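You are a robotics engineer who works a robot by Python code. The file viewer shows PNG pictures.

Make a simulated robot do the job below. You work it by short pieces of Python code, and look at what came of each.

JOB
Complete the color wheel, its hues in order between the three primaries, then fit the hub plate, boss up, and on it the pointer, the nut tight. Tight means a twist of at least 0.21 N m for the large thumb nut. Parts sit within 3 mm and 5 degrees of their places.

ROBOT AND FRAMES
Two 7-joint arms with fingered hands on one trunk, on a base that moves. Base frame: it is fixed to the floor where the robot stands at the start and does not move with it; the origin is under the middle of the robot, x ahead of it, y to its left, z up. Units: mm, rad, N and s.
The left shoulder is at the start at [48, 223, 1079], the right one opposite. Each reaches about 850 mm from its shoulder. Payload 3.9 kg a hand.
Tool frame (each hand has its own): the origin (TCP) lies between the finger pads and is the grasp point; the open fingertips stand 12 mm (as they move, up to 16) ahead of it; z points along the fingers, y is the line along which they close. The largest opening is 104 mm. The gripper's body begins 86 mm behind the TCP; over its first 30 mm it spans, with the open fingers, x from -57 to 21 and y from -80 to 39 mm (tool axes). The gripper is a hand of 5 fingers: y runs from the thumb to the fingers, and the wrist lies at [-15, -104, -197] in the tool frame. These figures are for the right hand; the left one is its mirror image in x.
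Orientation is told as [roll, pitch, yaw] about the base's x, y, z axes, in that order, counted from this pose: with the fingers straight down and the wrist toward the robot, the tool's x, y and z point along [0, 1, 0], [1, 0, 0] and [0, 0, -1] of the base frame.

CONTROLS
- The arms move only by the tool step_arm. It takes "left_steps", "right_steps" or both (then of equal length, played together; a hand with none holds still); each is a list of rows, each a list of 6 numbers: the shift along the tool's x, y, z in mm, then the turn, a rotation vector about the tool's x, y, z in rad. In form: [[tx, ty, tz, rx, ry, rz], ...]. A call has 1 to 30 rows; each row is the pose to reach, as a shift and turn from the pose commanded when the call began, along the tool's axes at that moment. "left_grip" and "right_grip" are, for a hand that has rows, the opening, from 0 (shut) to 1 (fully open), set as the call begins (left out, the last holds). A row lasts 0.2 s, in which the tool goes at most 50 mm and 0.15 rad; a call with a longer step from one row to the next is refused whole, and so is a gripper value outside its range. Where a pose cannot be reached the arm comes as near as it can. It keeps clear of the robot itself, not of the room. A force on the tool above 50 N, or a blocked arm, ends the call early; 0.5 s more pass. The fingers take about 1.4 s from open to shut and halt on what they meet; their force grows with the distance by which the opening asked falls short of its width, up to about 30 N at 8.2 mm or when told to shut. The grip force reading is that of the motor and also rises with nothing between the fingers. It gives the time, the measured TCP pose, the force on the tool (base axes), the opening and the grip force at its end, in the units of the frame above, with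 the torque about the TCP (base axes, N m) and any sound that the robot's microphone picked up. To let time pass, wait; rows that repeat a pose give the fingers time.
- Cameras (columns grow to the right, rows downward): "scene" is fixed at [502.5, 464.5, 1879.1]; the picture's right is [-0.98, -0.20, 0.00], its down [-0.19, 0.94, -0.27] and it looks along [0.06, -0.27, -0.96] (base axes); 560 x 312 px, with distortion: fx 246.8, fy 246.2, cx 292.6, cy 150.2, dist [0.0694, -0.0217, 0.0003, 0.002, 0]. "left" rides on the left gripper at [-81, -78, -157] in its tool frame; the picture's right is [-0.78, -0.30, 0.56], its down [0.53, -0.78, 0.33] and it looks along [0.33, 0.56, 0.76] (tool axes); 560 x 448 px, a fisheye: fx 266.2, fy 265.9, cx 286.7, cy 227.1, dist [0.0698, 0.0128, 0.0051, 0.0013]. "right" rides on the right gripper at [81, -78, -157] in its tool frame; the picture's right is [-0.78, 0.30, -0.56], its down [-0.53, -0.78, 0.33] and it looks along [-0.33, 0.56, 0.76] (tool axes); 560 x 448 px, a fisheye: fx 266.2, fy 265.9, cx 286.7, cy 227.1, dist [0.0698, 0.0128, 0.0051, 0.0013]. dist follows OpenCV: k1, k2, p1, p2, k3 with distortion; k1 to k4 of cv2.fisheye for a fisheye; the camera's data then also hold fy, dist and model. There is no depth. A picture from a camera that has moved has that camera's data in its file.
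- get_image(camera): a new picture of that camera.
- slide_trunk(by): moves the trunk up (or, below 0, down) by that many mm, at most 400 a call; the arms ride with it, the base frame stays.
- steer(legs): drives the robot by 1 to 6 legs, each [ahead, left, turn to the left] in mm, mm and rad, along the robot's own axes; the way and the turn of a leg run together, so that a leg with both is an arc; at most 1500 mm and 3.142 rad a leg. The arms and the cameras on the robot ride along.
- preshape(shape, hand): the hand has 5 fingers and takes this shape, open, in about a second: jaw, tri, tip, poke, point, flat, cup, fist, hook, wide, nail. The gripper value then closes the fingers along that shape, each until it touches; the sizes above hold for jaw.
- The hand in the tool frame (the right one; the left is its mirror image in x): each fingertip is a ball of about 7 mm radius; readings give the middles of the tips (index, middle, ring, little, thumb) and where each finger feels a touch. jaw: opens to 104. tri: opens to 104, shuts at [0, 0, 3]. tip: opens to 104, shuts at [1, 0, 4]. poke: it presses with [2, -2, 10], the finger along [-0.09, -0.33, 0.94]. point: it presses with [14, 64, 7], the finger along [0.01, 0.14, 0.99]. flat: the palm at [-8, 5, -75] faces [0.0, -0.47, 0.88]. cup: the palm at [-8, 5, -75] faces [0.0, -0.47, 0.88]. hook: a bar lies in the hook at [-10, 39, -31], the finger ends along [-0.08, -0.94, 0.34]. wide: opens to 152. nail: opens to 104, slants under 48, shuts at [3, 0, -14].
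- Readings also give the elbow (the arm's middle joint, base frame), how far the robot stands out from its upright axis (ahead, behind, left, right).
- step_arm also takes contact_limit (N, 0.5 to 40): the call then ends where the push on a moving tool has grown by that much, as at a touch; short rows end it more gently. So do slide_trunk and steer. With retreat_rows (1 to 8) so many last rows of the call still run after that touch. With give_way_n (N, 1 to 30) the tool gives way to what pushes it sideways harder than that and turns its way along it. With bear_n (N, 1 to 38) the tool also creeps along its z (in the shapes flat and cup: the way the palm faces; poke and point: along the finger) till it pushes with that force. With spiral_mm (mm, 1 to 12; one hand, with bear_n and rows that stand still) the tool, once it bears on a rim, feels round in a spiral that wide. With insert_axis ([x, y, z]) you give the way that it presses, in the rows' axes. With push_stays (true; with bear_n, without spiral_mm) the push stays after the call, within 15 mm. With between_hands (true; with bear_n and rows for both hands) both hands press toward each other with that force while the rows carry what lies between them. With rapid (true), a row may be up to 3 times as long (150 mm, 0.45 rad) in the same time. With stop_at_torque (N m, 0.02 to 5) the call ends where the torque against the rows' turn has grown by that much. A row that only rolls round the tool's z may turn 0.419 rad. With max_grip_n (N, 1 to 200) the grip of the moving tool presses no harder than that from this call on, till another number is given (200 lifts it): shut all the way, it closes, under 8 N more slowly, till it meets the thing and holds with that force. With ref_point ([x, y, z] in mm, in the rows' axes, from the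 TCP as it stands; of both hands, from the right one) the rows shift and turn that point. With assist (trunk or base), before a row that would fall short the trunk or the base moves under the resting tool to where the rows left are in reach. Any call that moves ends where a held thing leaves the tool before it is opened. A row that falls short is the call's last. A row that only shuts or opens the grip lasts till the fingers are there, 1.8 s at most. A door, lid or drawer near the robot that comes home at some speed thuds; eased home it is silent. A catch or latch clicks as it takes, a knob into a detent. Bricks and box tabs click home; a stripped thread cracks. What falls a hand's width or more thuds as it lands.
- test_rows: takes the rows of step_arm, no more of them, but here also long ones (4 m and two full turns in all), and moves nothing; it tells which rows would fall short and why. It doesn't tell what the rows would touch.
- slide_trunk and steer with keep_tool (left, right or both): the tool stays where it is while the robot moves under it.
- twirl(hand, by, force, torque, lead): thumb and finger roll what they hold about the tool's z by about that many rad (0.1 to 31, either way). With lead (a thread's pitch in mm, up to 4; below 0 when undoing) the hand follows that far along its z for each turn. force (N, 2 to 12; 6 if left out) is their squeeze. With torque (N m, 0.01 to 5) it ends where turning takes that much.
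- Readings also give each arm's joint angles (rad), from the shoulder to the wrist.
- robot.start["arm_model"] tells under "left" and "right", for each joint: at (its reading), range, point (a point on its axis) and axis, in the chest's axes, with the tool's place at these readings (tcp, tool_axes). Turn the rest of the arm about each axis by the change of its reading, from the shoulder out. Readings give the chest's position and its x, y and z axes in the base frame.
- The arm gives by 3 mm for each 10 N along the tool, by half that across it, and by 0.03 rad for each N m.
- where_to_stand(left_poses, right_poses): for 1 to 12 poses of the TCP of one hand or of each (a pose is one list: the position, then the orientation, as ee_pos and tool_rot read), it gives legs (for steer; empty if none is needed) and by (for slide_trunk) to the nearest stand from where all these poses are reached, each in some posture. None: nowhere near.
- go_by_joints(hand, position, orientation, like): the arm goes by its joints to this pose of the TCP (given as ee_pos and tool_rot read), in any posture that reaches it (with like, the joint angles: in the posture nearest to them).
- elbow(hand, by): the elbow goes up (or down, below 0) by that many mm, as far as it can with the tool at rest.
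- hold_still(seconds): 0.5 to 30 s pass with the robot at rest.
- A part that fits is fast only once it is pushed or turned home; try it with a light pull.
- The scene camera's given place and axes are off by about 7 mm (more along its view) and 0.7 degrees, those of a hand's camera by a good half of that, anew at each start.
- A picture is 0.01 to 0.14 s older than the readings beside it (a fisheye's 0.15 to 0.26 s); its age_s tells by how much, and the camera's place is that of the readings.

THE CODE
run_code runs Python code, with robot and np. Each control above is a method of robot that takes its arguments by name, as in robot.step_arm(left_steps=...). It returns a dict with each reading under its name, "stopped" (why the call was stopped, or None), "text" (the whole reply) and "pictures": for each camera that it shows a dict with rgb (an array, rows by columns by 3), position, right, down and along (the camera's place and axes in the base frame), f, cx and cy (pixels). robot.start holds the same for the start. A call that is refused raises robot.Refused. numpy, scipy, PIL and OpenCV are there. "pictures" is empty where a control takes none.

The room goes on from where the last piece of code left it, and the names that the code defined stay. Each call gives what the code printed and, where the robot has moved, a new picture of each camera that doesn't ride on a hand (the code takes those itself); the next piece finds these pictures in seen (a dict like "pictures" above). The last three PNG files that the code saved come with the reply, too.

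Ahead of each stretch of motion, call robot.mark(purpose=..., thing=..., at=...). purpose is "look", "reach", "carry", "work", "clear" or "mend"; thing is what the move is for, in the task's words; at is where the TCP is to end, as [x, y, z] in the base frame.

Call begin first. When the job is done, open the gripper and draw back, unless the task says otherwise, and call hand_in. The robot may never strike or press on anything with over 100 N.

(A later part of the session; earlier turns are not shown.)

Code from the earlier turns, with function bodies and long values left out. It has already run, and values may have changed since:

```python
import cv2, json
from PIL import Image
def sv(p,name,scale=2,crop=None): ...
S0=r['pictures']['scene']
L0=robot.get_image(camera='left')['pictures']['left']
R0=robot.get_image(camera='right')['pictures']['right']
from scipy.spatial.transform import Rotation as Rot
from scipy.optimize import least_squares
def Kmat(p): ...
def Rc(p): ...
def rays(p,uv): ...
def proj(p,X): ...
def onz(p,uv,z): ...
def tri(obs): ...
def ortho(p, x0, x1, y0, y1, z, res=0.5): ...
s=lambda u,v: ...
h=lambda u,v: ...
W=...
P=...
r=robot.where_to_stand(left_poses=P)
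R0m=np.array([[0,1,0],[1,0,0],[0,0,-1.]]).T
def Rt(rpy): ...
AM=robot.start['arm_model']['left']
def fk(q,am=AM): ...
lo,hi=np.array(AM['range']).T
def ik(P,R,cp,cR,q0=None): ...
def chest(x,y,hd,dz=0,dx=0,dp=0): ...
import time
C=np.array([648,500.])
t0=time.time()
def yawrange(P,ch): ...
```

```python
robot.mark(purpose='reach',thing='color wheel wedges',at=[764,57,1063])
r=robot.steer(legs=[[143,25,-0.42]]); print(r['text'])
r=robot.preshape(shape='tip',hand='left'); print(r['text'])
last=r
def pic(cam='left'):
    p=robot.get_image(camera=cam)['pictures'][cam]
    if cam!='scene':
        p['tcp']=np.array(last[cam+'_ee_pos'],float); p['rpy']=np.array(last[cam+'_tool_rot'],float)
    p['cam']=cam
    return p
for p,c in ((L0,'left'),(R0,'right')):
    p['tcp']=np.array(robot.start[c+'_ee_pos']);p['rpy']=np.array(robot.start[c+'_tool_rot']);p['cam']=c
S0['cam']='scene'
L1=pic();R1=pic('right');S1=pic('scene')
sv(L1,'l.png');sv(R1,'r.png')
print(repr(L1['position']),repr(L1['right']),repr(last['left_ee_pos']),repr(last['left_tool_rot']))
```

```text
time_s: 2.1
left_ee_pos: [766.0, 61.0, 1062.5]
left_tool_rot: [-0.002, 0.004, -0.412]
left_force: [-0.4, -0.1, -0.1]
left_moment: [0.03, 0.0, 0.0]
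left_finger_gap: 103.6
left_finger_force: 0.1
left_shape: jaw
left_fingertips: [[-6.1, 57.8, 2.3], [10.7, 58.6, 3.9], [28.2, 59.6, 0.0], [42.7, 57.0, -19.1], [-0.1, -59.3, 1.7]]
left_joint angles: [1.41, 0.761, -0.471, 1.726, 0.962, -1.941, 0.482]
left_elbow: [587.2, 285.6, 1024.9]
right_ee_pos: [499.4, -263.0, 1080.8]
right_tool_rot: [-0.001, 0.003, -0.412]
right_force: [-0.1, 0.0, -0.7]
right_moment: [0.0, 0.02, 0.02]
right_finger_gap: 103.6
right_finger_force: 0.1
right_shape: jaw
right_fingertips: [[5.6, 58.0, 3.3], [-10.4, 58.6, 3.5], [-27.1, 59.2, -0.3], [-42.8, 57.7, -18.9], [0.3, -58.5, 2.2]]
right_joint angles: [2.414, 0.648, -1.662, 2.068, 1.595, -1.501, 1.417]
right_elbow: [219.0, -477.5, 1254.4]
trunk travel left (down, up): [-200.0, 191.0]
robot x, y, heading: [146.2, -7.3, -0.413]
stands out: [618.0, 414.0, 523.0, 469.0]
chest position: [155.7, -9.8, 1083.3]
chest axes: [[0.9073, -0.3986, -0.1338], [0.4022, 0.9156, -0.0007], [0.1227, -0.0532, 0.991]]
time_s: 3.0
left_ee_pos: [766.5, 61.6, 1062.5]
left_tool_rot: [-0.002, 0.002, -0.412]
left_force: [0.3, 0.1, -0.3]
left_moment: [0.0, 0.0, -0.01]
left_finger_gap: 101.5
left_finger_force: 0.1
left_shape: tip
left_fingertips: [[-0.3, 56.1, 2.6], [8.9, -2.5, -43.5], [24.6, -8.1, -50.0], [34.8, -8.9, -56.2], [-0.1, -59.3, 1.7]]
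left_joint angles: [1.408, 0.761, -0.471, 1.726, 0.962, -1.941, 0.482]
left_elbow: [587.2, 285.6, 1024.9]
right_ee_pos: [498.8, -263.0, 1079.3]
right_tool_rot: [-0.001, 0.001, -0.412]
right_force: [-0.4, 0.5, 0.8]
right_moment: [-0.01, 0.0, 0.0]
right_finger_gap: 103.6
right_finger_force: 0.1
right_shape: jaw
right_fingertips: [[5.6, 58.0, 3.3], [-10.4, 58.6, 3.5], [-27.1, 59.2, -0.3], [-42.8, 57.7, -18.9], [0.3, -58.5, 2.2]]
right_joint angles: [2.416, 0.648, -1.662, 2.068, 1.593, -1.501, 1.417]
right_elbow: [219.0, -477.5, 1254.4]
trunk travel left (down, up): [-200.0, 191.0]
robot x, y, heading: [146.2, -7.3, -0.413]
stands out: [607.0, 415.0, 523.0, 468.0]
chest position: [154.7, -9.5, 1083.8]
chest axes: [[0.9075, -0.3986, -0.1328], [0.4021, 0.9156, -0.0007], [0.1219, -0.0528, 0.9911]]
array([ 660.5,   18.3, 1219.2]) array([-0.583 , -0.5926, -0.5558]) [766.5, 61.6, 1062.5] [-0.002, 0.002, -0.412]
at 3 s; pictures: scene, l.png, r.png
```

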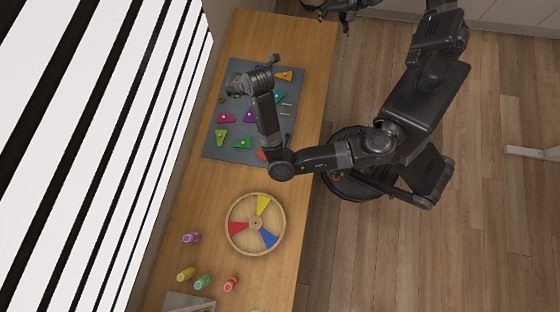

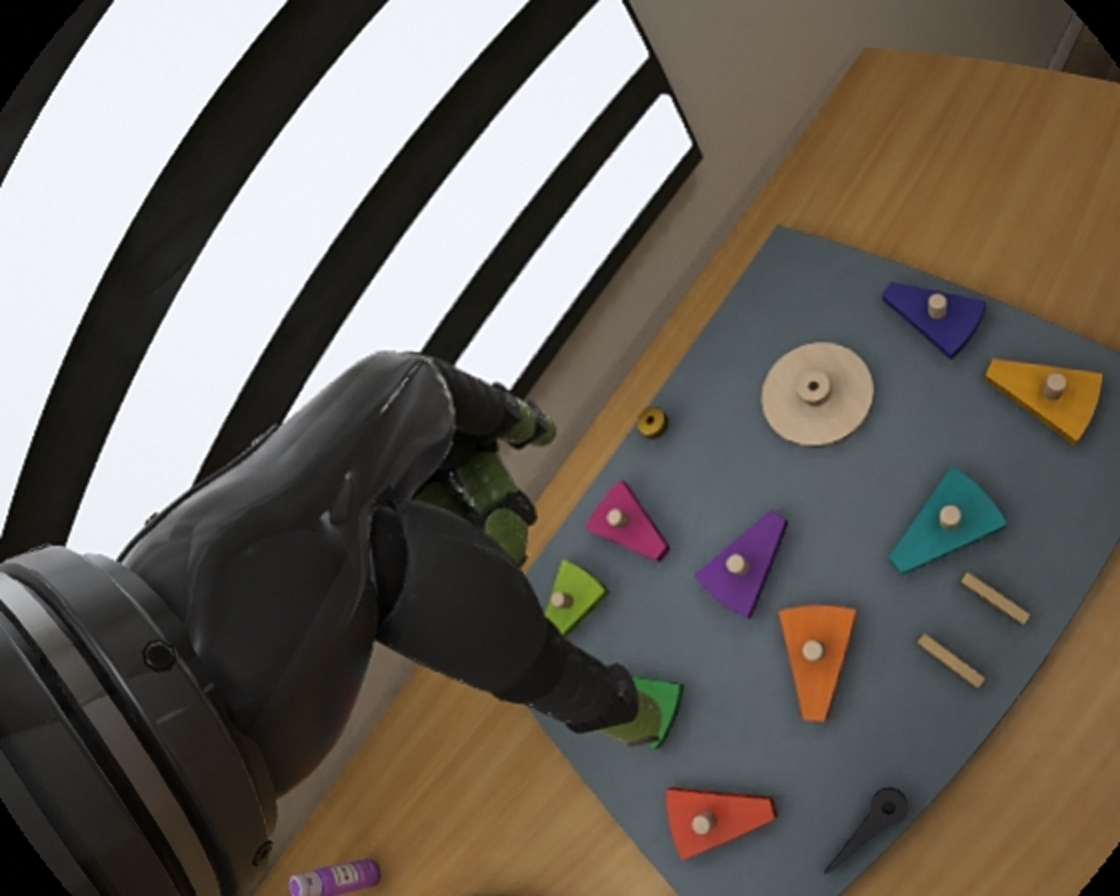

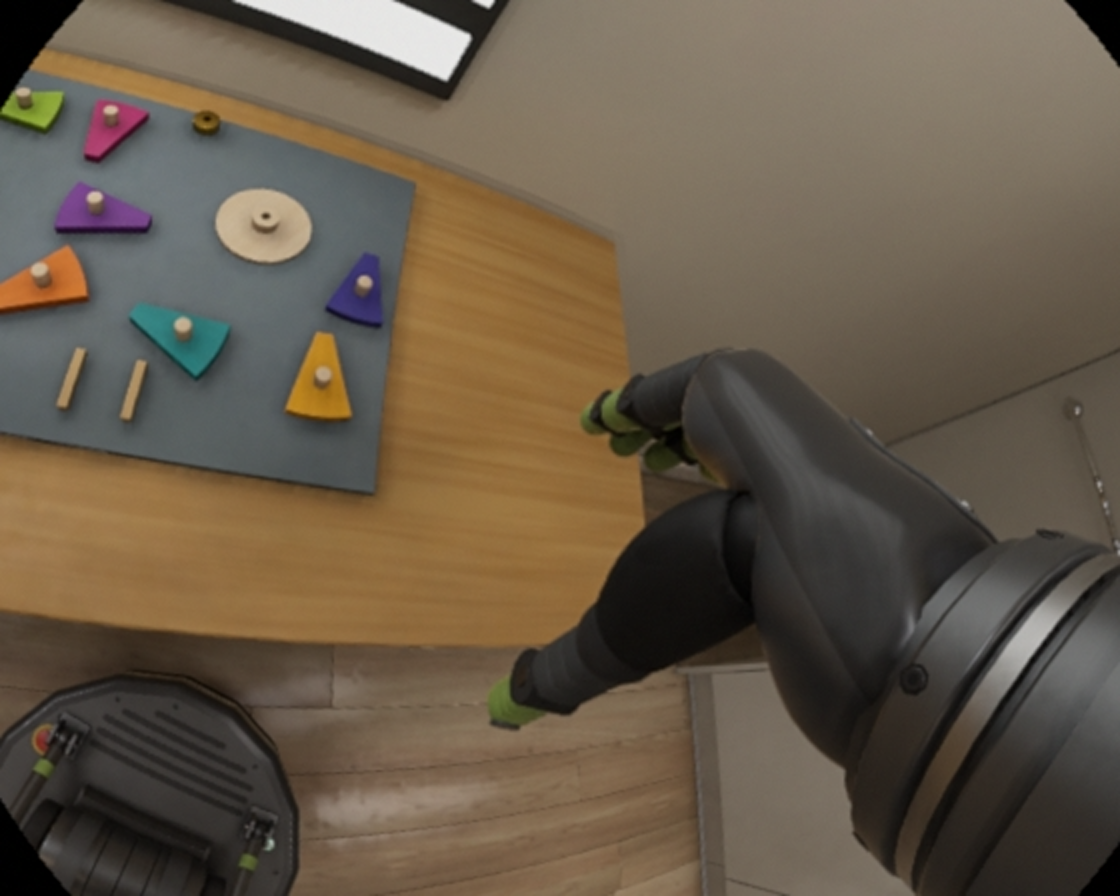

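```python
from scipy.ndimage import map_coordinates, gaussian_filter
# camera model with corrections
MOUNT={}
for c,pp in (('left',[L0,L1]),('right',[R0,R1])):
    print(c,[ (Rt(p['rpy']).T@(p['position']-p['tcp'])).round(1) for p in pp])
    MOUNT[c]=(np.mean([Rt(p['rpy']).T@(p['position']-p['tcp']) for p in pp],0),Rot.from_matrix([Rt(p['rpy']).T@Rc(p) for p in pp]).mean().as_matrix())
CAL={'left':np.zeros(6),'right':np.zeros(6),'scene':np.zeros(6)}
def cam(p,cal=None,dp=None):
    cal=CAL[p['cam']] if cal is None else cal
    R=Rc(p);pos=np.array(p['position'],float)
    if dp is None: dp=p.get('dp')
    if dp is not None and p['cam']!='scene':
        dR=Rot.from_rotvec(dp[3:]/1000).as_matrix(); pos=p['tcp']+dp[:3]+dR@(pos-p['tcp']);R=dR@R
    pos=pos+R@cal[:3];R=R@Rot.from_rotvec(cal[3:]/1000).as_matrix()
    q=dict(p);q['position']=pos;q['right'],q['down'],q['along']=R.T;return q
# knob tops by hand for a first adjustment
def blob(p,uv,r=4):
    return np.array(uv,float)
obs={'RO':[(S0,s(575,557)),(L0,h(784,375)),(R0,h(266,191)),(L1,h(702,824))],
'O':[(S0,s(582,400)),(L0,h(910,257)),(R0,h(399,261)),(L1,h(812,650)),(R1,h(40,270))],
'YO':[(S0,s(675,171)),(L1,h(1056,382)),(R1,h(323,375))],
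'YG':[(S0,s(348,476)),(L0,h(702,216)),(R0,h(405,126)),(L1,h(558,600)),(R1,h(23,94))],
'G':[(S0,s(465,513)),(L0,h(744,285)),(R0,h(344,157))],
'BG':[(S0,s(633,279)),(L0,h(1040,192)),(R0,h(494,347)),(L1,h(950,515)),(R1,h(183,325))],
'BV':[(S0,s(573,133)),(L0,h(1069,71)),(R0,h(622,368)),(L1,h(937,302)),(R1,h(365,283))],
'V':[(S0,s(496,372)),(L0,h(860,198)),(R0,h(448,225)),(L1,h(736,564)),(R1,h(95,199))],
'RV':[(S0,s(368,384)),(L0,h(767,164)),(R0,h(466,165)),(L1,h(614,517)),(R1,h(111,112))]}
ks=list(obs)
def f(x):
    cal=dict(left=x[0:6],right=x[6:12],scene=x[12:18]);out=[]
    for i,k in enumerate(ks):
        X=np.r_[x[19+2*i:21+2*i],x[18]]
        for p,uv in obs[k]: out.append((proj(cam(p,cal[p['cam']]),X)[0]-uv)/0.4)
    out+= [x[0:3]/2.5,x[3:6]/4.5,x[6:9]/2.5,x[9:12]/4.5,x[12:15]/np.array([4,4,8]),x[15:18]/8]
    return np.concatenate(out)
x0=np.r_[np.zeros(18),841,np.ravel([W[k][0] for k in ks])]
sol=least_squares(f,x0);x=sol.x
print(x[:18].reshape(3,6).round(1),x[18],x[19:].reshape(-1,2).round(1),np.sqrt(np.mean(sol.fun**2)))
CAL=dict(left=x[0:6].copy(),right=x[6:12].copy(),scene=x[12:18].copy())
KN={k:x[19+2*i:21+2*i].copy() for i,k in enumerate(ks)}
Image.fromarray(ortho(cam(L1),580,800,-20,260,x[18]-18,0.25)).save('a.png')
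```

```text
left [array([ -82.6,  -78.9, -155.9]), array([ -82.4,  -80.1, -156.4])]
right [array([  80.2,  -77.5, -157.8]), array([  80.4,  -77.6, -159.1])]
[[-0.3  1.1  4.4 -0.5  2.5 -0.8]
 [ 2.2  2.5 -5.2 -2.5 -3.7 -1.4]
 [-1.4 -0.6  9.1 -1.2 -2.9  6.8]] 834.1622859338441 [[ 687.4  200.7]
 [ 713.1   56.3]
 [ 677.7 -191.1]
 [ 899.   166.1]
 [ 789.5  179.8]
 [ 693.1  -70.5]
 [ 782.4 -210.9]
 [ 795.6   43.9]
 [ 905.7   78. ]] 0.6577611336362412
at 3 s; pictures: a.png
```

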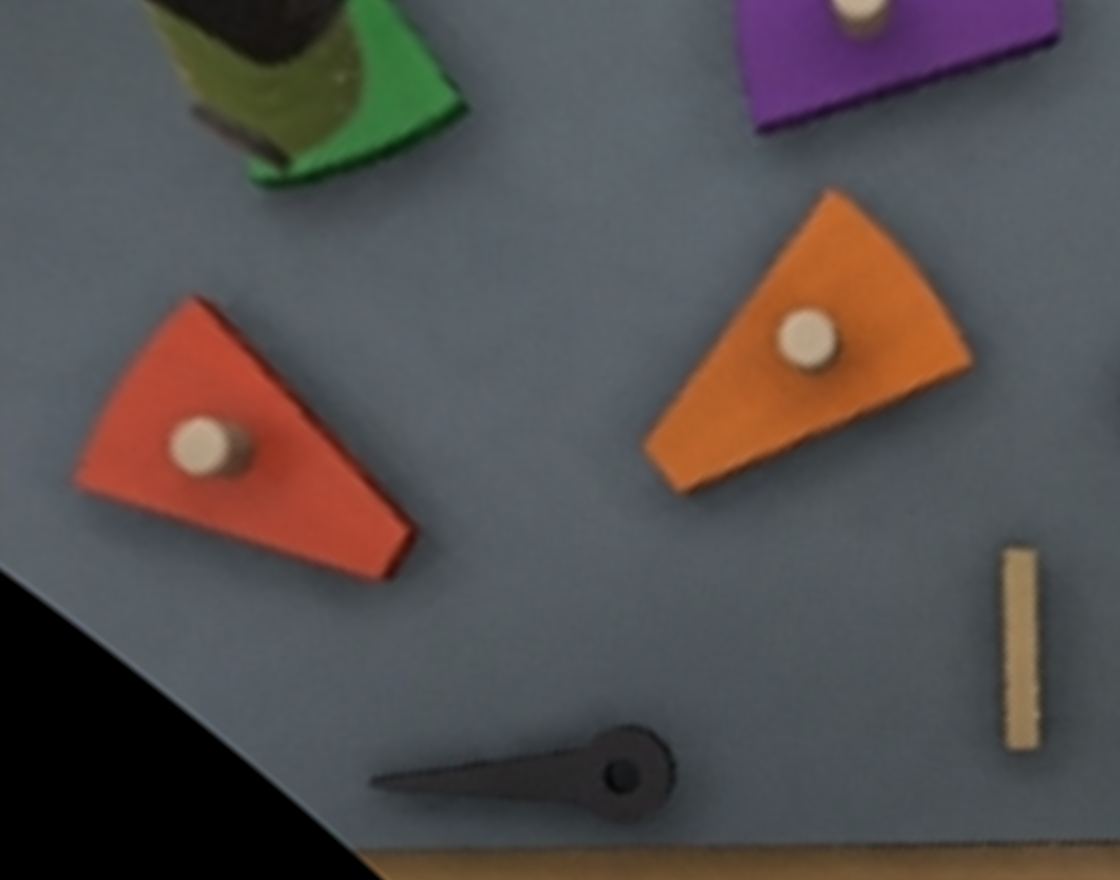

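```python
def rz(a): c,s_=np.cos(a),np.sin(a); return np.array([[c,-s_,0],[s_,c,0],[0,0,1.]])
# wedge: local origin = knob axis at the wedge's top face, +x outward. shape: rk(knob radius pos), ri, ro, thick, knob h, knob r
SH=np.array([78.,27.,110.,10.,18.,7.])
HA=np.radians(15)
def wedge_pts(sh,gap=0.0):
    rk,ri,ro,th,kh,kr=sh[:6];P=[];N=[]
    for sg in (1,-1):
        d=np.array([np.cos(HA),sg*np.sin(HA),0]);n=np.array([-np.sin(HA),sg*np.cos(HA),0])
        for t in np.linspace(.06,.94,16): P.append(d*(ri+t*(ro-ri))-n*gap);N.append(n)
    for a in np.linspace(-.82,.82,11)*HA: n=np.array([np.cos(a),np.sin(a),0]);P.append(n*ro);N.append(n)
    for a in np.linspace(-.45,.45,3)*HA: n=np.array([np.cos(a),np.sin(a),0]);P.append(n*ri);N.append(-n)
    P=np.array(P)-[rk,0,0];return P,np.array(N)
KA=np.linspace(0,2*np.pi,16,endpoint=False);KNn=np.c_[np.cos(KA),np.sin(KA),0*KA]
def wedge_model(sh):
    P,N=wedge_pts(sh); 
    Pk=KNn*sh[5]+[0,0,sh[4]]
    return np.r_[P,P-[0,0,sh[3]],Pk],np.r_[N,N,KNn]   # top 0..45, bottom 46..91, knob 92..107
def imgf(p):
    if 'f32' not in p: p['f32']=p['rgb'].astype(np.float32)
    return p['f32']
def samp(p,uv):
    sh=uv.shape[:-1];u=uv.reshape(-1,2)
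    return np.stack([map_coordinates(imgf(p)[...,c],[u[:,1],u[:,0]],order=1,mode='nearest') for c in range(3)],-1).reshape(sh+(3,))
def edge_search(p,q,X,N,win=2.5,T=None):
    if T is None: T=np.cross([0,0,1.],N)
    u=proj(q,X);t=proj(q,X+T*.5)-u;t/=np.linalg.norm(t,axis=1)[:,None];n=np.c_[-t[:,1],t[:,0]]
    n*=np.sign(np.sum(n*(proj(q,X+N*.5)-u),1))[:,None]
    ss=np.arange(-win-2.5,win+2.51,.25)
    pr=np.mean([samp(p,u[:,None]+n[:,None]*ss[None,:,None]+t[:,None]*k) for k in (-1,0,1)],0)
    return u,n,ss,pr
def peak(g,ss,win,sig=None):
    w=(np.abs(ss)<=win)*1.0
    if sig: w=w*np.exp(-.5*(ss/sig)**2)
    i=np.argmax(g*w,1);out=[];
    for j,k in enumerate(i):
        while 1<k<len(ss)-2 and max(g[j,k-1],g[j,k+1])>g[j,k]: k+=1 if g[j,k+1]>g[j,k-1] else -1
        sl=slice(max(k-4,0),k+5);ww=np.maximum(g[j,sl]-.5*g[j,k],0)+1e-9;out.append((ww*ss[sl]).sum()/ww.sum());i[j]=k
    return np.array(out),i,g[np.arange(len(i)),i]
def chroma(c): return c/(c.sum(-1,keepdims=True)+25)
COL={}
def meas_wedge(p,q,R,t,sh,col,win=2.5,knob=True):
    P,N=wedge_model(sh);X=P@R.T+t;Nw=N@R.T;nb=46
    face=np.sum(Nw*(q['position']-X),1)>0
    use=np.r_[~face[:nb],face[:nb],np.ones(16,bool)&knob]
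    u,n,ss,pr=edge_search(p,q,X,Nw,win,np.cross(R[:,2],Nw))
    sidew=np.abs(np.sum((u[nb:2*nb]-u[:nb])*n[:nb],1))
    use[:nb]|=face[:nb]&(sidew>3.5)
    g=np.linalg.norm(gaussian_filter(pr,(0,1.6,0),order=(0,1,0)),axis=2)*4
    inner=np.r_[face[:nb],np.zeros(nb,bool),face[2*nb:]]
    gc=np.linalg.norm(gaussian_filter(chroma(pr),(0,1.6,0),order=(0,1,0)),axis=2)*4*400
    bot=np.r_[np.zeros(nb,bool),np.ones(nb,bool),np.zeros(16,bool)]
    g=np.where(bot[:,None],gc,g)
    off,i,st=peak(g,ss,win,win*.8)
    j=np.arange(len(i));cin=pr[j,np.clip(i-8,0,None)];cout=pr[j,np.clip(i+8,None,len(ss)-1)]
    def hue(c): v=c-c.mean(-1,keepdims=True);return v/(np.linalg.norm(v,axis=-1,keepdims=True)+1e-6),np.linalg.norm(v,axis=-1)/(c.mean(-1)+10)
    hi_,si=hue(cin);hc,sc=hue(np.array(col,float))
    ok=(hi_@hc>.93)&(si>.45*sc)
    ok[2*nb:]=(cin[2*nb:].min(1)>105)&(cin[2*nb:,0]>cin[2*nb:,2])
    ok&=(st>7)&(np.abs(off)<win)&(u[:,0]>4)&(u[:,0]<555)&(u[:,1]>4)&(u[:,1]<p['rgb'].shape[0]-5)&(cout.sum(1)>45)
    if 'mask' in p:
        ok&=map_coordinates(p['mask'],[u[:,1],u[:,0]],order=0,mode='nearest')==0
    # hidden by knob
    for zz in np.linspace(0,sh[4],5):
        c=proj(q,t+R[:,2]*zz);rad=sh[5]*266/np.linalg.norm(t-q['position'])+2.5
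        ok[:2*nb]&=np.linalg.norm(u[:2*nb]-c,axis=1)>rad
    idx=np.where(use&ok)[0]
    return idx,u[idx]+n[idx]*off[idx,None],n[idx],np.where(bot[idx],.6,1.)
def overlay(p,items,scale=4,crop=None,name='o.png'):
    if crop is None:
        A=np.concatenate([a for a,_ in items]);crop=[int(max(A[:,0].min()-15,0)),int(max(A[:,1].min()-15,0)),int(min(A[:,0].max()+15,560)),int(min(A[:,1].max()+15,448))]
    im=cv2.resize(np.ascontiguousarray(p['rgb'][crop[1]:crop[3],crop[0]:crop[2]]),None,fx=scale,fy=scale,interpolation=cv2.INTER_CUBIC)
    for a,c in items:
        for u in a:
            v=(np.array(u)-crop[:2]+.5)*scale-.5
            if np.all(np.abs(v)<5000): cv2.circle(im,(int(v[0]*16),int(v[1]*16)),20,c,-1,cv2.LINE_AA,4)
    if name: Image.fromarray(im).save(name)
    return im
ZT=816.
WP={k:np.r_[KN[k],np.radians(W[k][1])] for k in ks}
for k in ks:
    X=np.r_[WP[k][:2],ZT]+rz(WP[k][2])@[-25,0,0]
    p=L0 if k!='YO' else L1
    COL[k]=samp(p,proj(cam(p),X))[0];print(k,COL[k].round())
def bundle(views,iters=(4,3,2,2)):
    global SH,ZT
    for win in iters:
        M=[]
        for vi,(p,kk) in enumerate(views):
            q=cam(p)
            for k in kk:
                m=meas_wedge(p,q,rz(WP[k][2]),np.r_[WP[k][:2],ZT],SH,COL[k],win)
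                if len(m[0])>8: M.append((vi,k,m))
        nv=len(views)
        def f(x):
            cal=dict(left=x[0:6],right=x[6:12],scene=x[12:18]);P,_=wedge_model(x[19:25]);dp=x[52:].reshape(-1,6)
            qs=[cam(p,cal[p['cam']],dp[i]) for i,(p,_) in enumerate(views)];out=[]
            for vi,k,(idx,u,n,w) in M:
                j=25+3*ks.index(k);X=P[idx]@rz(x[j+2]).T+[x[j],x[j+1],x[18]]
                e=np.sum((proj(qs[vi],X)-u)*n,1)*w/.6;out.append(np.sign(e)*np.sqrt(np.log1p(e*e*2)/2))
            out+= [x[0:3]/2.5,x[3:6]/4.5,x[6:9]/2.5,x[9:12]/4.5,x[12:15]/np.array([4,4,8]),x[15:18]/8,(dp/[.5,.5,.5,1,1,1]).ravel()]
            return np.concatenate(out)
        x0=np.r_[CAL['left'],CAL['right'],CAL['scene'],ZT,SH,np.ravel([WP[k] for k in ks]),np.ravel([p.get('dp',np.zeros(6)) for p,_ in views])]
        sol=least_squares(f,x0,max_nfev=12,x_scale='jac');x=sol.x
        CAL.update(left=x[0:6].copy(),right=x[6:12].copy(),scene=x[12:18].copy());ZT=x[18];SH=x[19:25].copy()
        for i,k in enumerate(ks): WP[k]=x[25+3*i:28+3*i].copy()
        for i,(p,_) in enumerate(views): p['dp']=x[52+6*i:58+6*i].copy()
    cov=np.linalg.pinv(sol.jac.T@sol.jac)
    print('cal',x[:18].reshape(3,6).round(1),'sd',np.sqrt(np.diag(cov))[:6].round(1),'ZT',ZT.round(1),np.sqrt(cov[18,18]).round(1),'SH',SH.round(2),'rms',np.sqrt(np.mean(sol.fun**2)).round(3),len(sol.fun))
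    print(x[52:].reshape(-1,6).round(1))
    for k in ks: print(k,WP[k][:2].round(1),np.degrees(WP[k][2]).round(1))
    return M
views=[(L0,[k for k in ks if k!='YO']),(R0,[k for k in ks if k not in('YO','BV')]),(L1,[k for k in ks if k not in('G','YG')]),(R1,['YO','BV','BG','V','RV','O']),(S0,ks)]
t0=time.time();M=bundle(views);print(time.time()-t0)
for vi,nm in ((0,'a.png'),(2,'b.png')):
    p=views[vi][0];it=[]
    for v,k,m in M:
        if v==vi: it+=[(proj(cam(p),wedge_model(SH)[0][m[0]]@rz(WP[k][2]).T+np.r_[WP[k][:2],ZT]),(255,255,255)),(m[1],(255,0,0))]
    overlay(p,it,4,name=nm)
```

```text
RO [190.  70.  46.]
O [200. 105.  41.]
YO [172. 119.  29.]
YG [137. 166.  57.]
G [ 65. 138.  72.]
BG [ 38. 119. 121.]
BV [ 50.  44. 102.]
V [100.  54. 123.]
RV [161.  55. 101.]
cal [[-0.7  0.7  3.4  0.8 -3.1  0.4]
 [ 1.1  1.8 -4.   0.1 -2.9 -0.2]
 [-0.6 -1.4  8.2 -2.7 -6.2  9.4]] sd [1.9 1.6 1.9 1.9 1.8 2. ] ZT 819.9 2.3 SH [ 76.73  28.06 108.6    6.83  15.7    6.4 ] rms 0.229 2105
[[-0.1  0.2 -0.  -0.2 -0.2  0.1]
 [-0.1 -0.3  0.  -0.4 -0.1 -0.2]
 [ 0.1 -0.2 -0.1  0.3  0.  -0.1]
 [ 0.   0.3  0.1  0.5 -0.1  0.3]
 [ 0.   0.   0.   0.   0.   0. ]]
RO [689.3 202.6] 57.7
O [715.   57.3] -51.1
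YO [ 679.9 -190.4] -174.0
YG [903.3 167.5] -80.7
G [792.7 181.3] -158.9
BG [694.9 -69.7] -105.6
BV [ 784.9 -210.2] 176.9
V [798.4  44.8] 92.0
RV [908.9  79.4] 1.2
6.517749309539795
at 3 s; pictures: a.png, b.png
```

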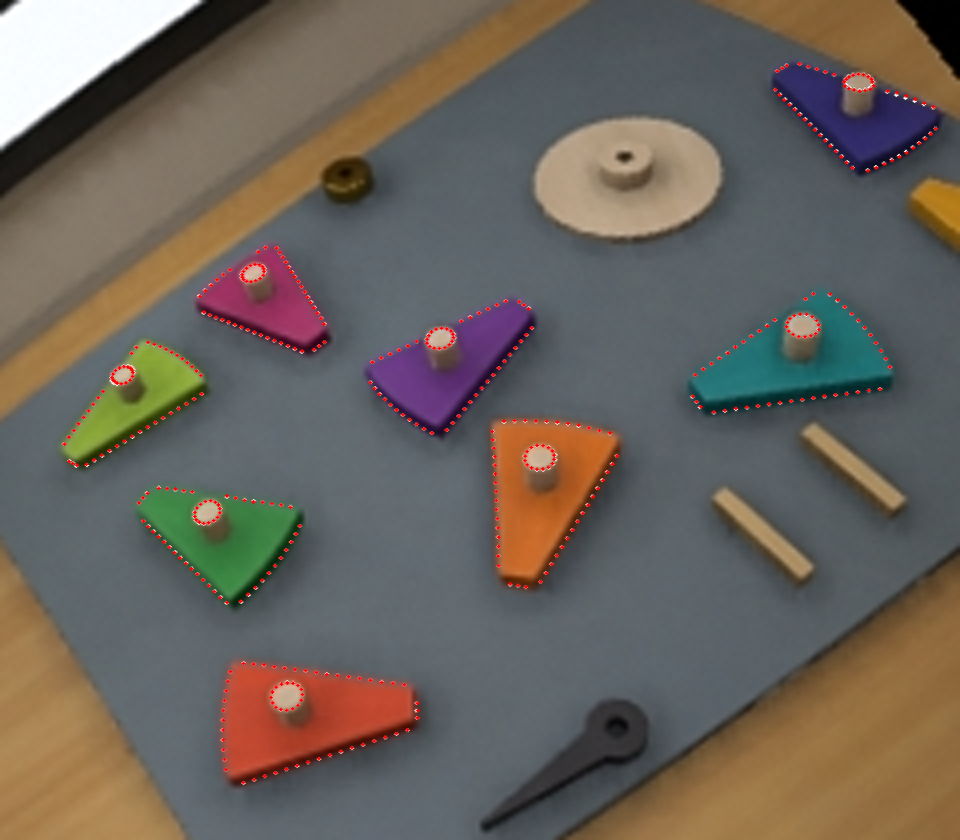

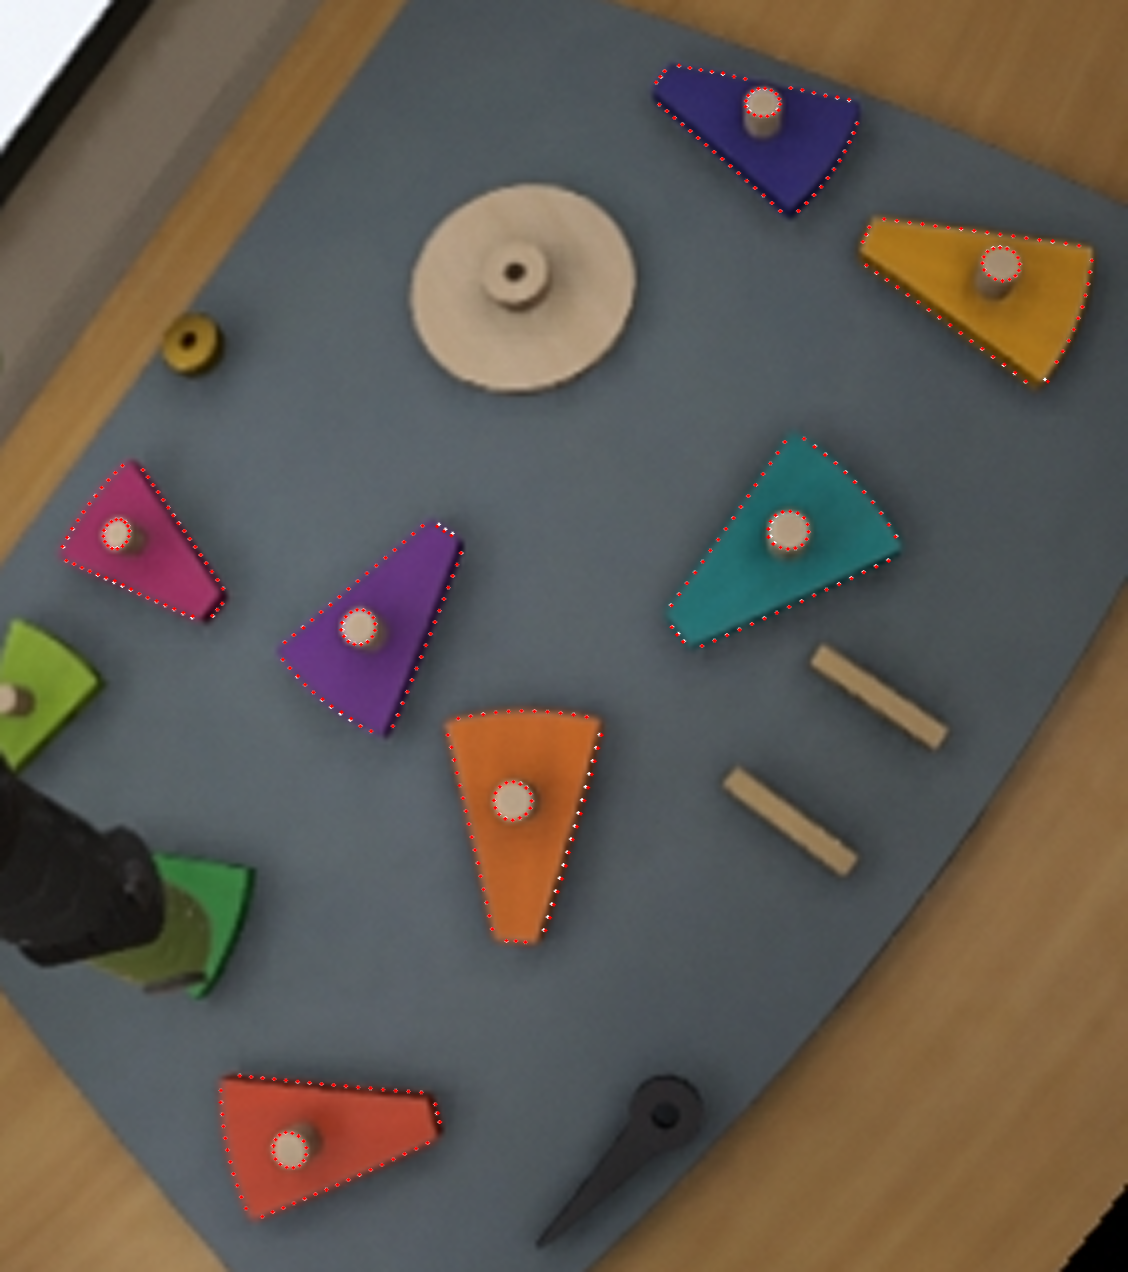

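```python
from scipy.interpolate import PchipInterpolator
def cur(): return np.array(last['left_ee_pos'],float),Rt(last['left_tool_rot'])
def yawof(R): return np.arctan2(R[1,1],R[0,1])
def show(r):
    print('t',r['time_s'],'stop:',r['stopped'],'pos',r['left_ee_pos'],'rot',r['left_tool_rot'],'F',r['left_force'],'M',r['left_moment'],'gap',r['left_finger_gap'],'gf',r['left_finger_force'])
    print('  q',r['left_joint angles'],'elb',r['left_elbow'],'tips',r['left_fingertips'][0],r['left_fingertips'][4])
    for l in r['text'].split('\n'):
        if not l.startswith(('time_s','left_ee','left_tool','left_force:','left_moment','left_finger_','left_shape','left_fingertips:','left_joint','left_elbow','right_','trunk tr','robot x','stands','chest')): print('  >',l)
def torows(poses,base=None):
    p0,Rb=cur() if base is None else base
    return [np.r_[Rb.T@(np.array(p)-p0),Rot.from_matrix(Rb.T@R).as_rotvec()].tolist() for p,R in poses]
def path(wps,v=42,w=0.125,ease=True,base=None,tilt=None):
    # wps: [x,y,z,yaw]; smooth path from the present pose
    p0,Rb=cur() if base is None else base
    y0=yawof(Rb);A=np.array([np.r_[p0,y0]]+[list(a) for a in wps],float)
    seg=np.maximum(np.linalg.norm(np.diff(A[:,:3],axis=0),axis=1)/v,np.abs(np.diff(A[:,3]))/w)+1e-6
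    tt=np.r_[0,np.cumsum(np.sqrt(seg))];sp=PchipInterpolator(tt,A,axis=0);D=sp(np.linspace(0,tt[-1],600))
    ds=np.maximum(np.linalg.norm(np.diff(D[:,:3],axis=0),axis=1)/v,np.abs(np.diff(D[:,3]))/w)+1e-9;S_=np.r_[0,np.cumsum(ds)];L=S_[-1]
    n=int(np.ceil(L))+(2 if ease and L>1.5 else 0);n=max(n,1)
    wt=np.ones(n)
    if ease and n>=4: wt[0]=.45;wt[-1]=.3;wt[-2]=.75;wt[1]=min(wt[1],.9)
    sr=np.cumsum(wt)/wt.sum()*L
    Q=np.stack([np.interp(sr,S_,D[:,i]) for i in range(4)],1)
    E0=Rot.from_matrix(Rb@Rt([0,0,y0]).T).as_rotvec()
    poses=[]
    for a,f_ in zip(Q,sr/L):
        R=Rot.from_rotvec(E0*(1-f_)).as_matrix()@Rt([0,0,a[3]])
        if tilt is not None: R=Rot.from_rotvec(np.array(tilt)*f_).as_matrix()@R
        poses.append((a[:3],R))
    return torows(poses,(p0,Rb))
def run(rows,**kw):
    global last
    last=robot.step_arm(left_steps=rows,**kw);show(last);return last
def go(wps,test=True,v=42,w=0.125,tilt=None,**kw):
    rows=path(wps,v,w,tilt=tilt)
    if test:
        t=robot.test_rows(left_steps=rows)['text'];print(len(rows),'rows; test:',t)
        if 'short' in t and 'no row' not in t.lower() and 'none' not in t.lower(): print('NOT RUN');return None
    return run(rows,**kw)
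rad=np.radians
rows=path([[*WP['RO'][:2],880,rad(35)]]);print(len(rows),robot.test_rows(left_steps=rows))
rows=path([[*WP['RO'][:2],880,rad(35)],[*WP['RO'][:2],833,rad(35)],[689,203,890,rad(35)],[725,490,890,rad(-30)],[725,490,850,rad(-30)]],v=100,w=.3);print(len(rows),robot.test_rows(left_steps=rows)['text'])
```

```text
11 {'stopped': None, 'text': 'every row is in reach\nleft fingertips at the last pose, as now bent (base frame): [[733.0, 234.0, 878.0], [680.0, 208.0, 924.0], [667.0, 218.0, 931.0], [659.0, 227.0, 937.0], [639.0, 169.0, 879.0]]', 'every row is in reach': '', 'left fingertips at the last pose, as now bent (base frame)': [[733.0, 234.0, 878.0], [680.0, 208.0, 924.0], [667.0, 218.0, 931.0], [659.0, 227.0, 937.0], [639.0, 169.0, 879.0]], 'pictures': {}}
11 every row is in reach
left fingertips at the last pose, as now bent (base frame): [[772.0, 462.0, 849.0], [725.0, 499.0, 895.0], [729.0, 515.0, 902.0], [734.0, 525.0, 908.0], [672.0, 519.0, 850.0]]
at 3 s; pictures: scene
```

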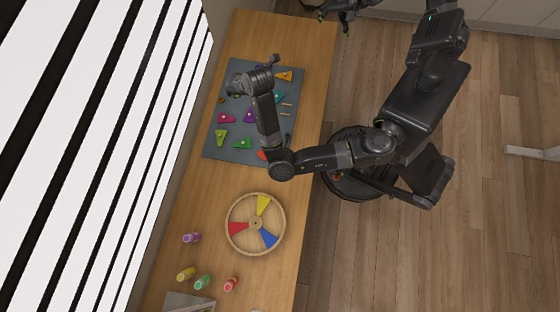

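```python
def go(wps,test=True,v=42,w=0.125,tilt=None,**kw):
    rows=path(wps,v,w,tilt=tilt)
    if test:
        t=robot.test_rows(left_steps=rows)['text']
        if 'every row is in reach' not in t: print(len(rows),'NOT RUN',t);return None
    return run(rows,**kw)
robot.mark(purpose='reach',thing='red-orange wedge',at=[*WP['RO'][:2].round(),833])
go([[*WP['RO'][:2],885,rad(35)]],left_grip=0.32)
L2=pic();sv(L2,'l.png')
print((Rt(L2['rpy']).T@(L2['position']-L2['tcp'])).round(1))
```

```text
t 6.5 stop: None pos [687.8, 201.0, 886.2] rot [0.0, -0.003, 0.608] F [0.2, -1.1, 0.3] M [0.03, -0.01, 0.01] gap 32.5 gf 0.0
  q [0.967, 1.285, -0.728, 2.229, 0.834, -1.927, 1.679] elb [484.5, 429.6, 1022.2] tips [0.2, 22.7, 3.8] [-0.4, -24.6, 3.2]
  > left joints allow a turn about the tool's z of: [4.538, -0.175]
[ -81.2  -79.2 -156.2]
at 7 s; pictures: scene, l.png
```

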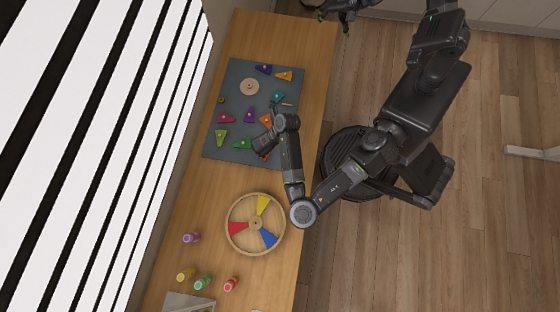

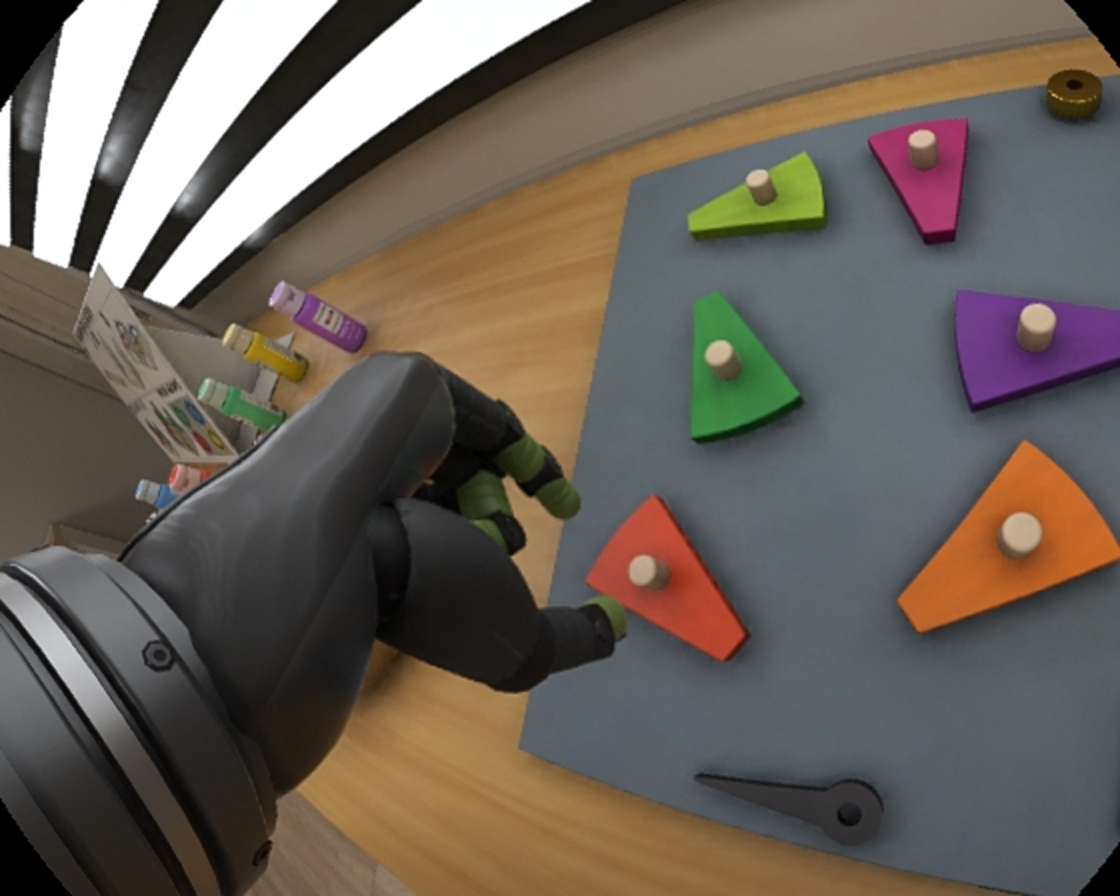

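```python
sv(L2,'l.png',9,(25,120,135,245))
def handmask(p):
    m=np.zeros((448,560),np.uint8)
    poly=np.array([(0,550),(120,545),(200,470),(380,345),(440,355),(470,380),(470,470),(520,550),(545,610),(545,690),(500,700),(385,655),(330,770),(280,800),(280,896),(0,896)])/2
    cv2.fillPoly(m,[poly.astype(np.int32)],1)
    return m
def fingermask(p,r):
    m=handmask(p);q=cam(p);R=Rt(p['rpy']);T=np.array(r['left_fingertips'])
    for i,base in ((0,(235,200)),(4,(260,325))):
        X=p['tcp']+R@T[i];u=proj(q,X)[0]
        cv2.line(m,tuple(int(a) for a in u),base,1,27)
    p['mask']=m
fingermask(L2,last)
views=views+[(L2,['RO','O','G','YG','RV','V'])]
M=bundle(views,(8,4,2,2))
def showfit(vi,nm):
    p=views[vi][0];it=[]
    for v,k,m in M:
        if v==vi: it+=[(proj(cam(p),wedge_model(SH)[0][m[0]]@rz(WP[k][2]).T+np.r_[WP[k][:2],ZT]),(255,255,255)),(m[1],(255,0,0))]
    it.append((proj(cam(p),np.array(last['left_fingertips'])[[0,4]]@Rt(p['rpy']).T+p['tcp']),(0,255,255)))
    overlay(p,it,4,name=nm)
showfit(5,'a.png')
```

```text
cal [[ 0.4 -0.5  3.1  1.9 -3.2  1.6]
 [ 1.9  2.2 -3.6 -0.6 -2.2  1. ]
 [-0.7 -2.1  9.7 -1.8 -6.1 10.8]] sd [1.2 0.9 1.5 1.5 1.4 1.5] ZT 820.7 1.9 SH [ 76.32  27.74 108.11   7.21  15.57   6.46] rms 0.243 2487
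[[-0.2  0.2 -0.  -0.4  0.1  0.3]
 [-0.1 -0.4  0.  -0.4 -0.1 -0.1]
 [ 0.  -0.2 -0.1  0.3  0.1 -0.3]
 [ 0.1  0.3  0.1  0.6 -0.2  0.2]
 [ 0.  -0.   0.   0.  -0.   0. ]
 [ 0.1  0.1  0.1  0.5 -0.1 -0. ]]
RO [689.6 200.8] 57.7
O [714.9  55.6] -51.3
YO [ 679.4 -191.6] -174.1
YG [903.1 165.6] -80.9
G [792.6 179.4] -159.1
BG [694.7 -71.2] -105.7
BV [ 784.3 -211.6] 176.8
V [798.2  43.1] 92.0
RV [908.6  77.4] 1.1
at 7 s; pictures: l.png, a.png
```

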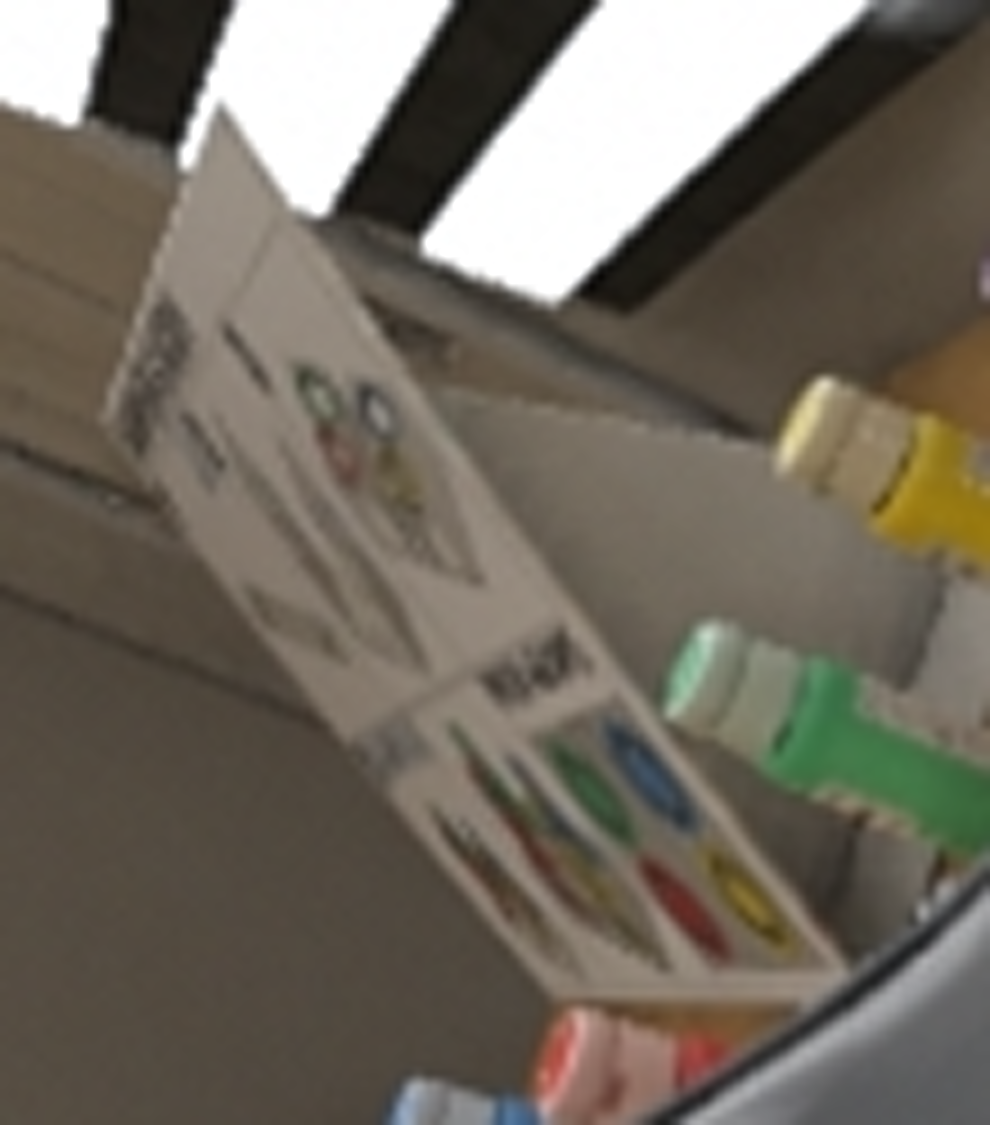

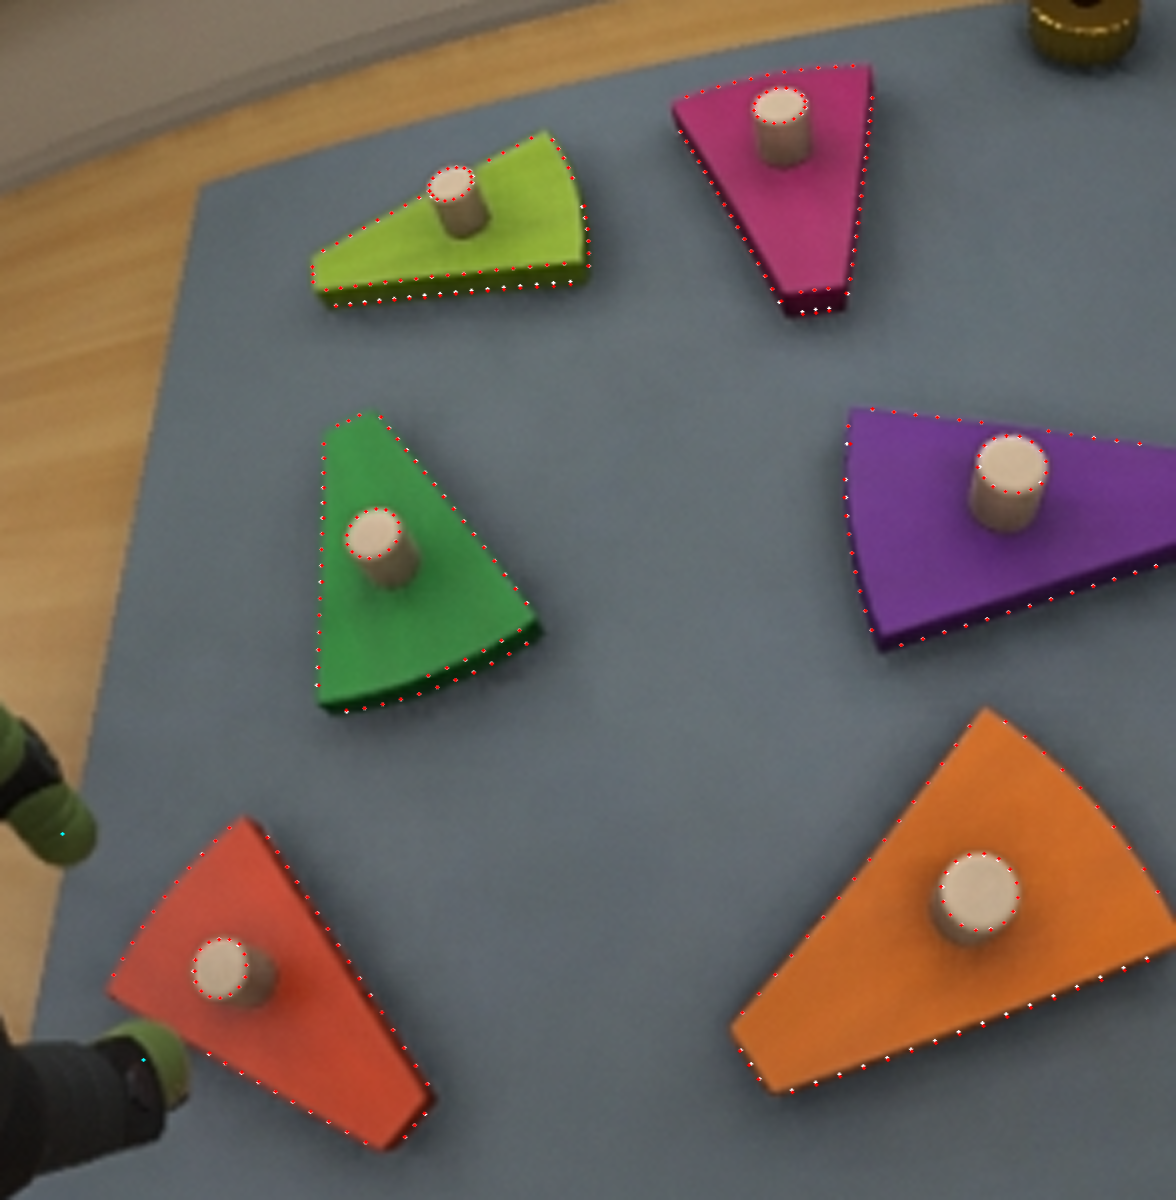

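```python
def pinch_target(xy,yaw,z,off=(0,-1.0,0)): 
    t=np.r_[xy,z]-Rt([0,0,yaw])@np.array(off);return [*t,yaw]
tg=pinch_target(WP['RO'][:2],rad(35),835.5);print(tg)
go([tg],v=20)
L3=pic();fingermask(L3,last)
views=views+[(L3,['RO','O','G','YG','RV','V'])]
M=bundle(views,(4,2,2));showfit(6,'a.png')
print('knob in tool',(Rt(L3['rpy']).T@(np.r_[WP['RO'][:2],ZT]-L3['tcp']-L3['dp'][:3])).round(1))
print((Rt(L3['rpy']).T@(L3['position']-L3['tcp'])).round(1))
```

```text
[np.float64(690.3825309672071), np.float64(201.37570465453416), np.float64(835.5), np.float64(0.6108652381980153)]
t 8.1 stop: None pos [690.6, 203.7, 835.6] rot [0.002, -0.003, 0.608] F [0.1, 0.7, 0.4] M [0.03, 0.05, 0.0] gap 32.5 gf 0.0
  q [0.897, 1.306, -0.831, 2.208, 0.75, -1.796, 1.744] elb [476.7, 432.2, 1016.3] tips [0.2, 22.7, 3.8] [-0.4, -24.6, 3.2]
  > left joints allow a turn about the tool's z of: [4.538, -1.222]
cal [[ 0.5  0.3  2.7  1.7 -4.3  0.6]
 [ 1.5  2.5 -4.  -0.3 -2.4  0.5]
 [-0.4 -1.8  8.7 -2.4 -6.1 10. ]] sd [1.2 0.9 1.4 1.4 1.2 1.5] ZT 820.3 1.9 SH [ 76.11  27.49 107.88   7.73  15.44   6.51] rms 0.262 2822
[[-0.3  0.3 -0.2 -0.3  0.4  0.2]
 [-0.1 -0.3  0.  -0.4 -0.   0. ]
 [ 0.1 -0.2 -0.3  0.2  0.  -0.7]
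 [ 0.1  0.2  0.1  0.5 -0.2  0.1]
 [-0.   0.  -0.   0.  -0.   0. ]
 [ 0.6  0.8 -0.2  0.7 -0.2 -0.3]
 [-0.4 -0.9  0.6 -0.1 -0.2  0.7]]
RO [689.2 201.6] 57.7
O [714.7  56.3] -51.2
YO [ 679.3 -191.2] -174.1
YG [903.  166.6] -81.0
G [792.4 180.2] -159.2
BG [694.6 -70.6] -105.6
BV [ 784.4 -211.1] 176.8
V [798.1  43.8] 92.0
RV [908.6  78.3] 1.1
knob in tool [-0.4 -1.6 15.9]
[ -80.6  -78.4 -156.8]
at 8 s; pictures: scene, a.png
```

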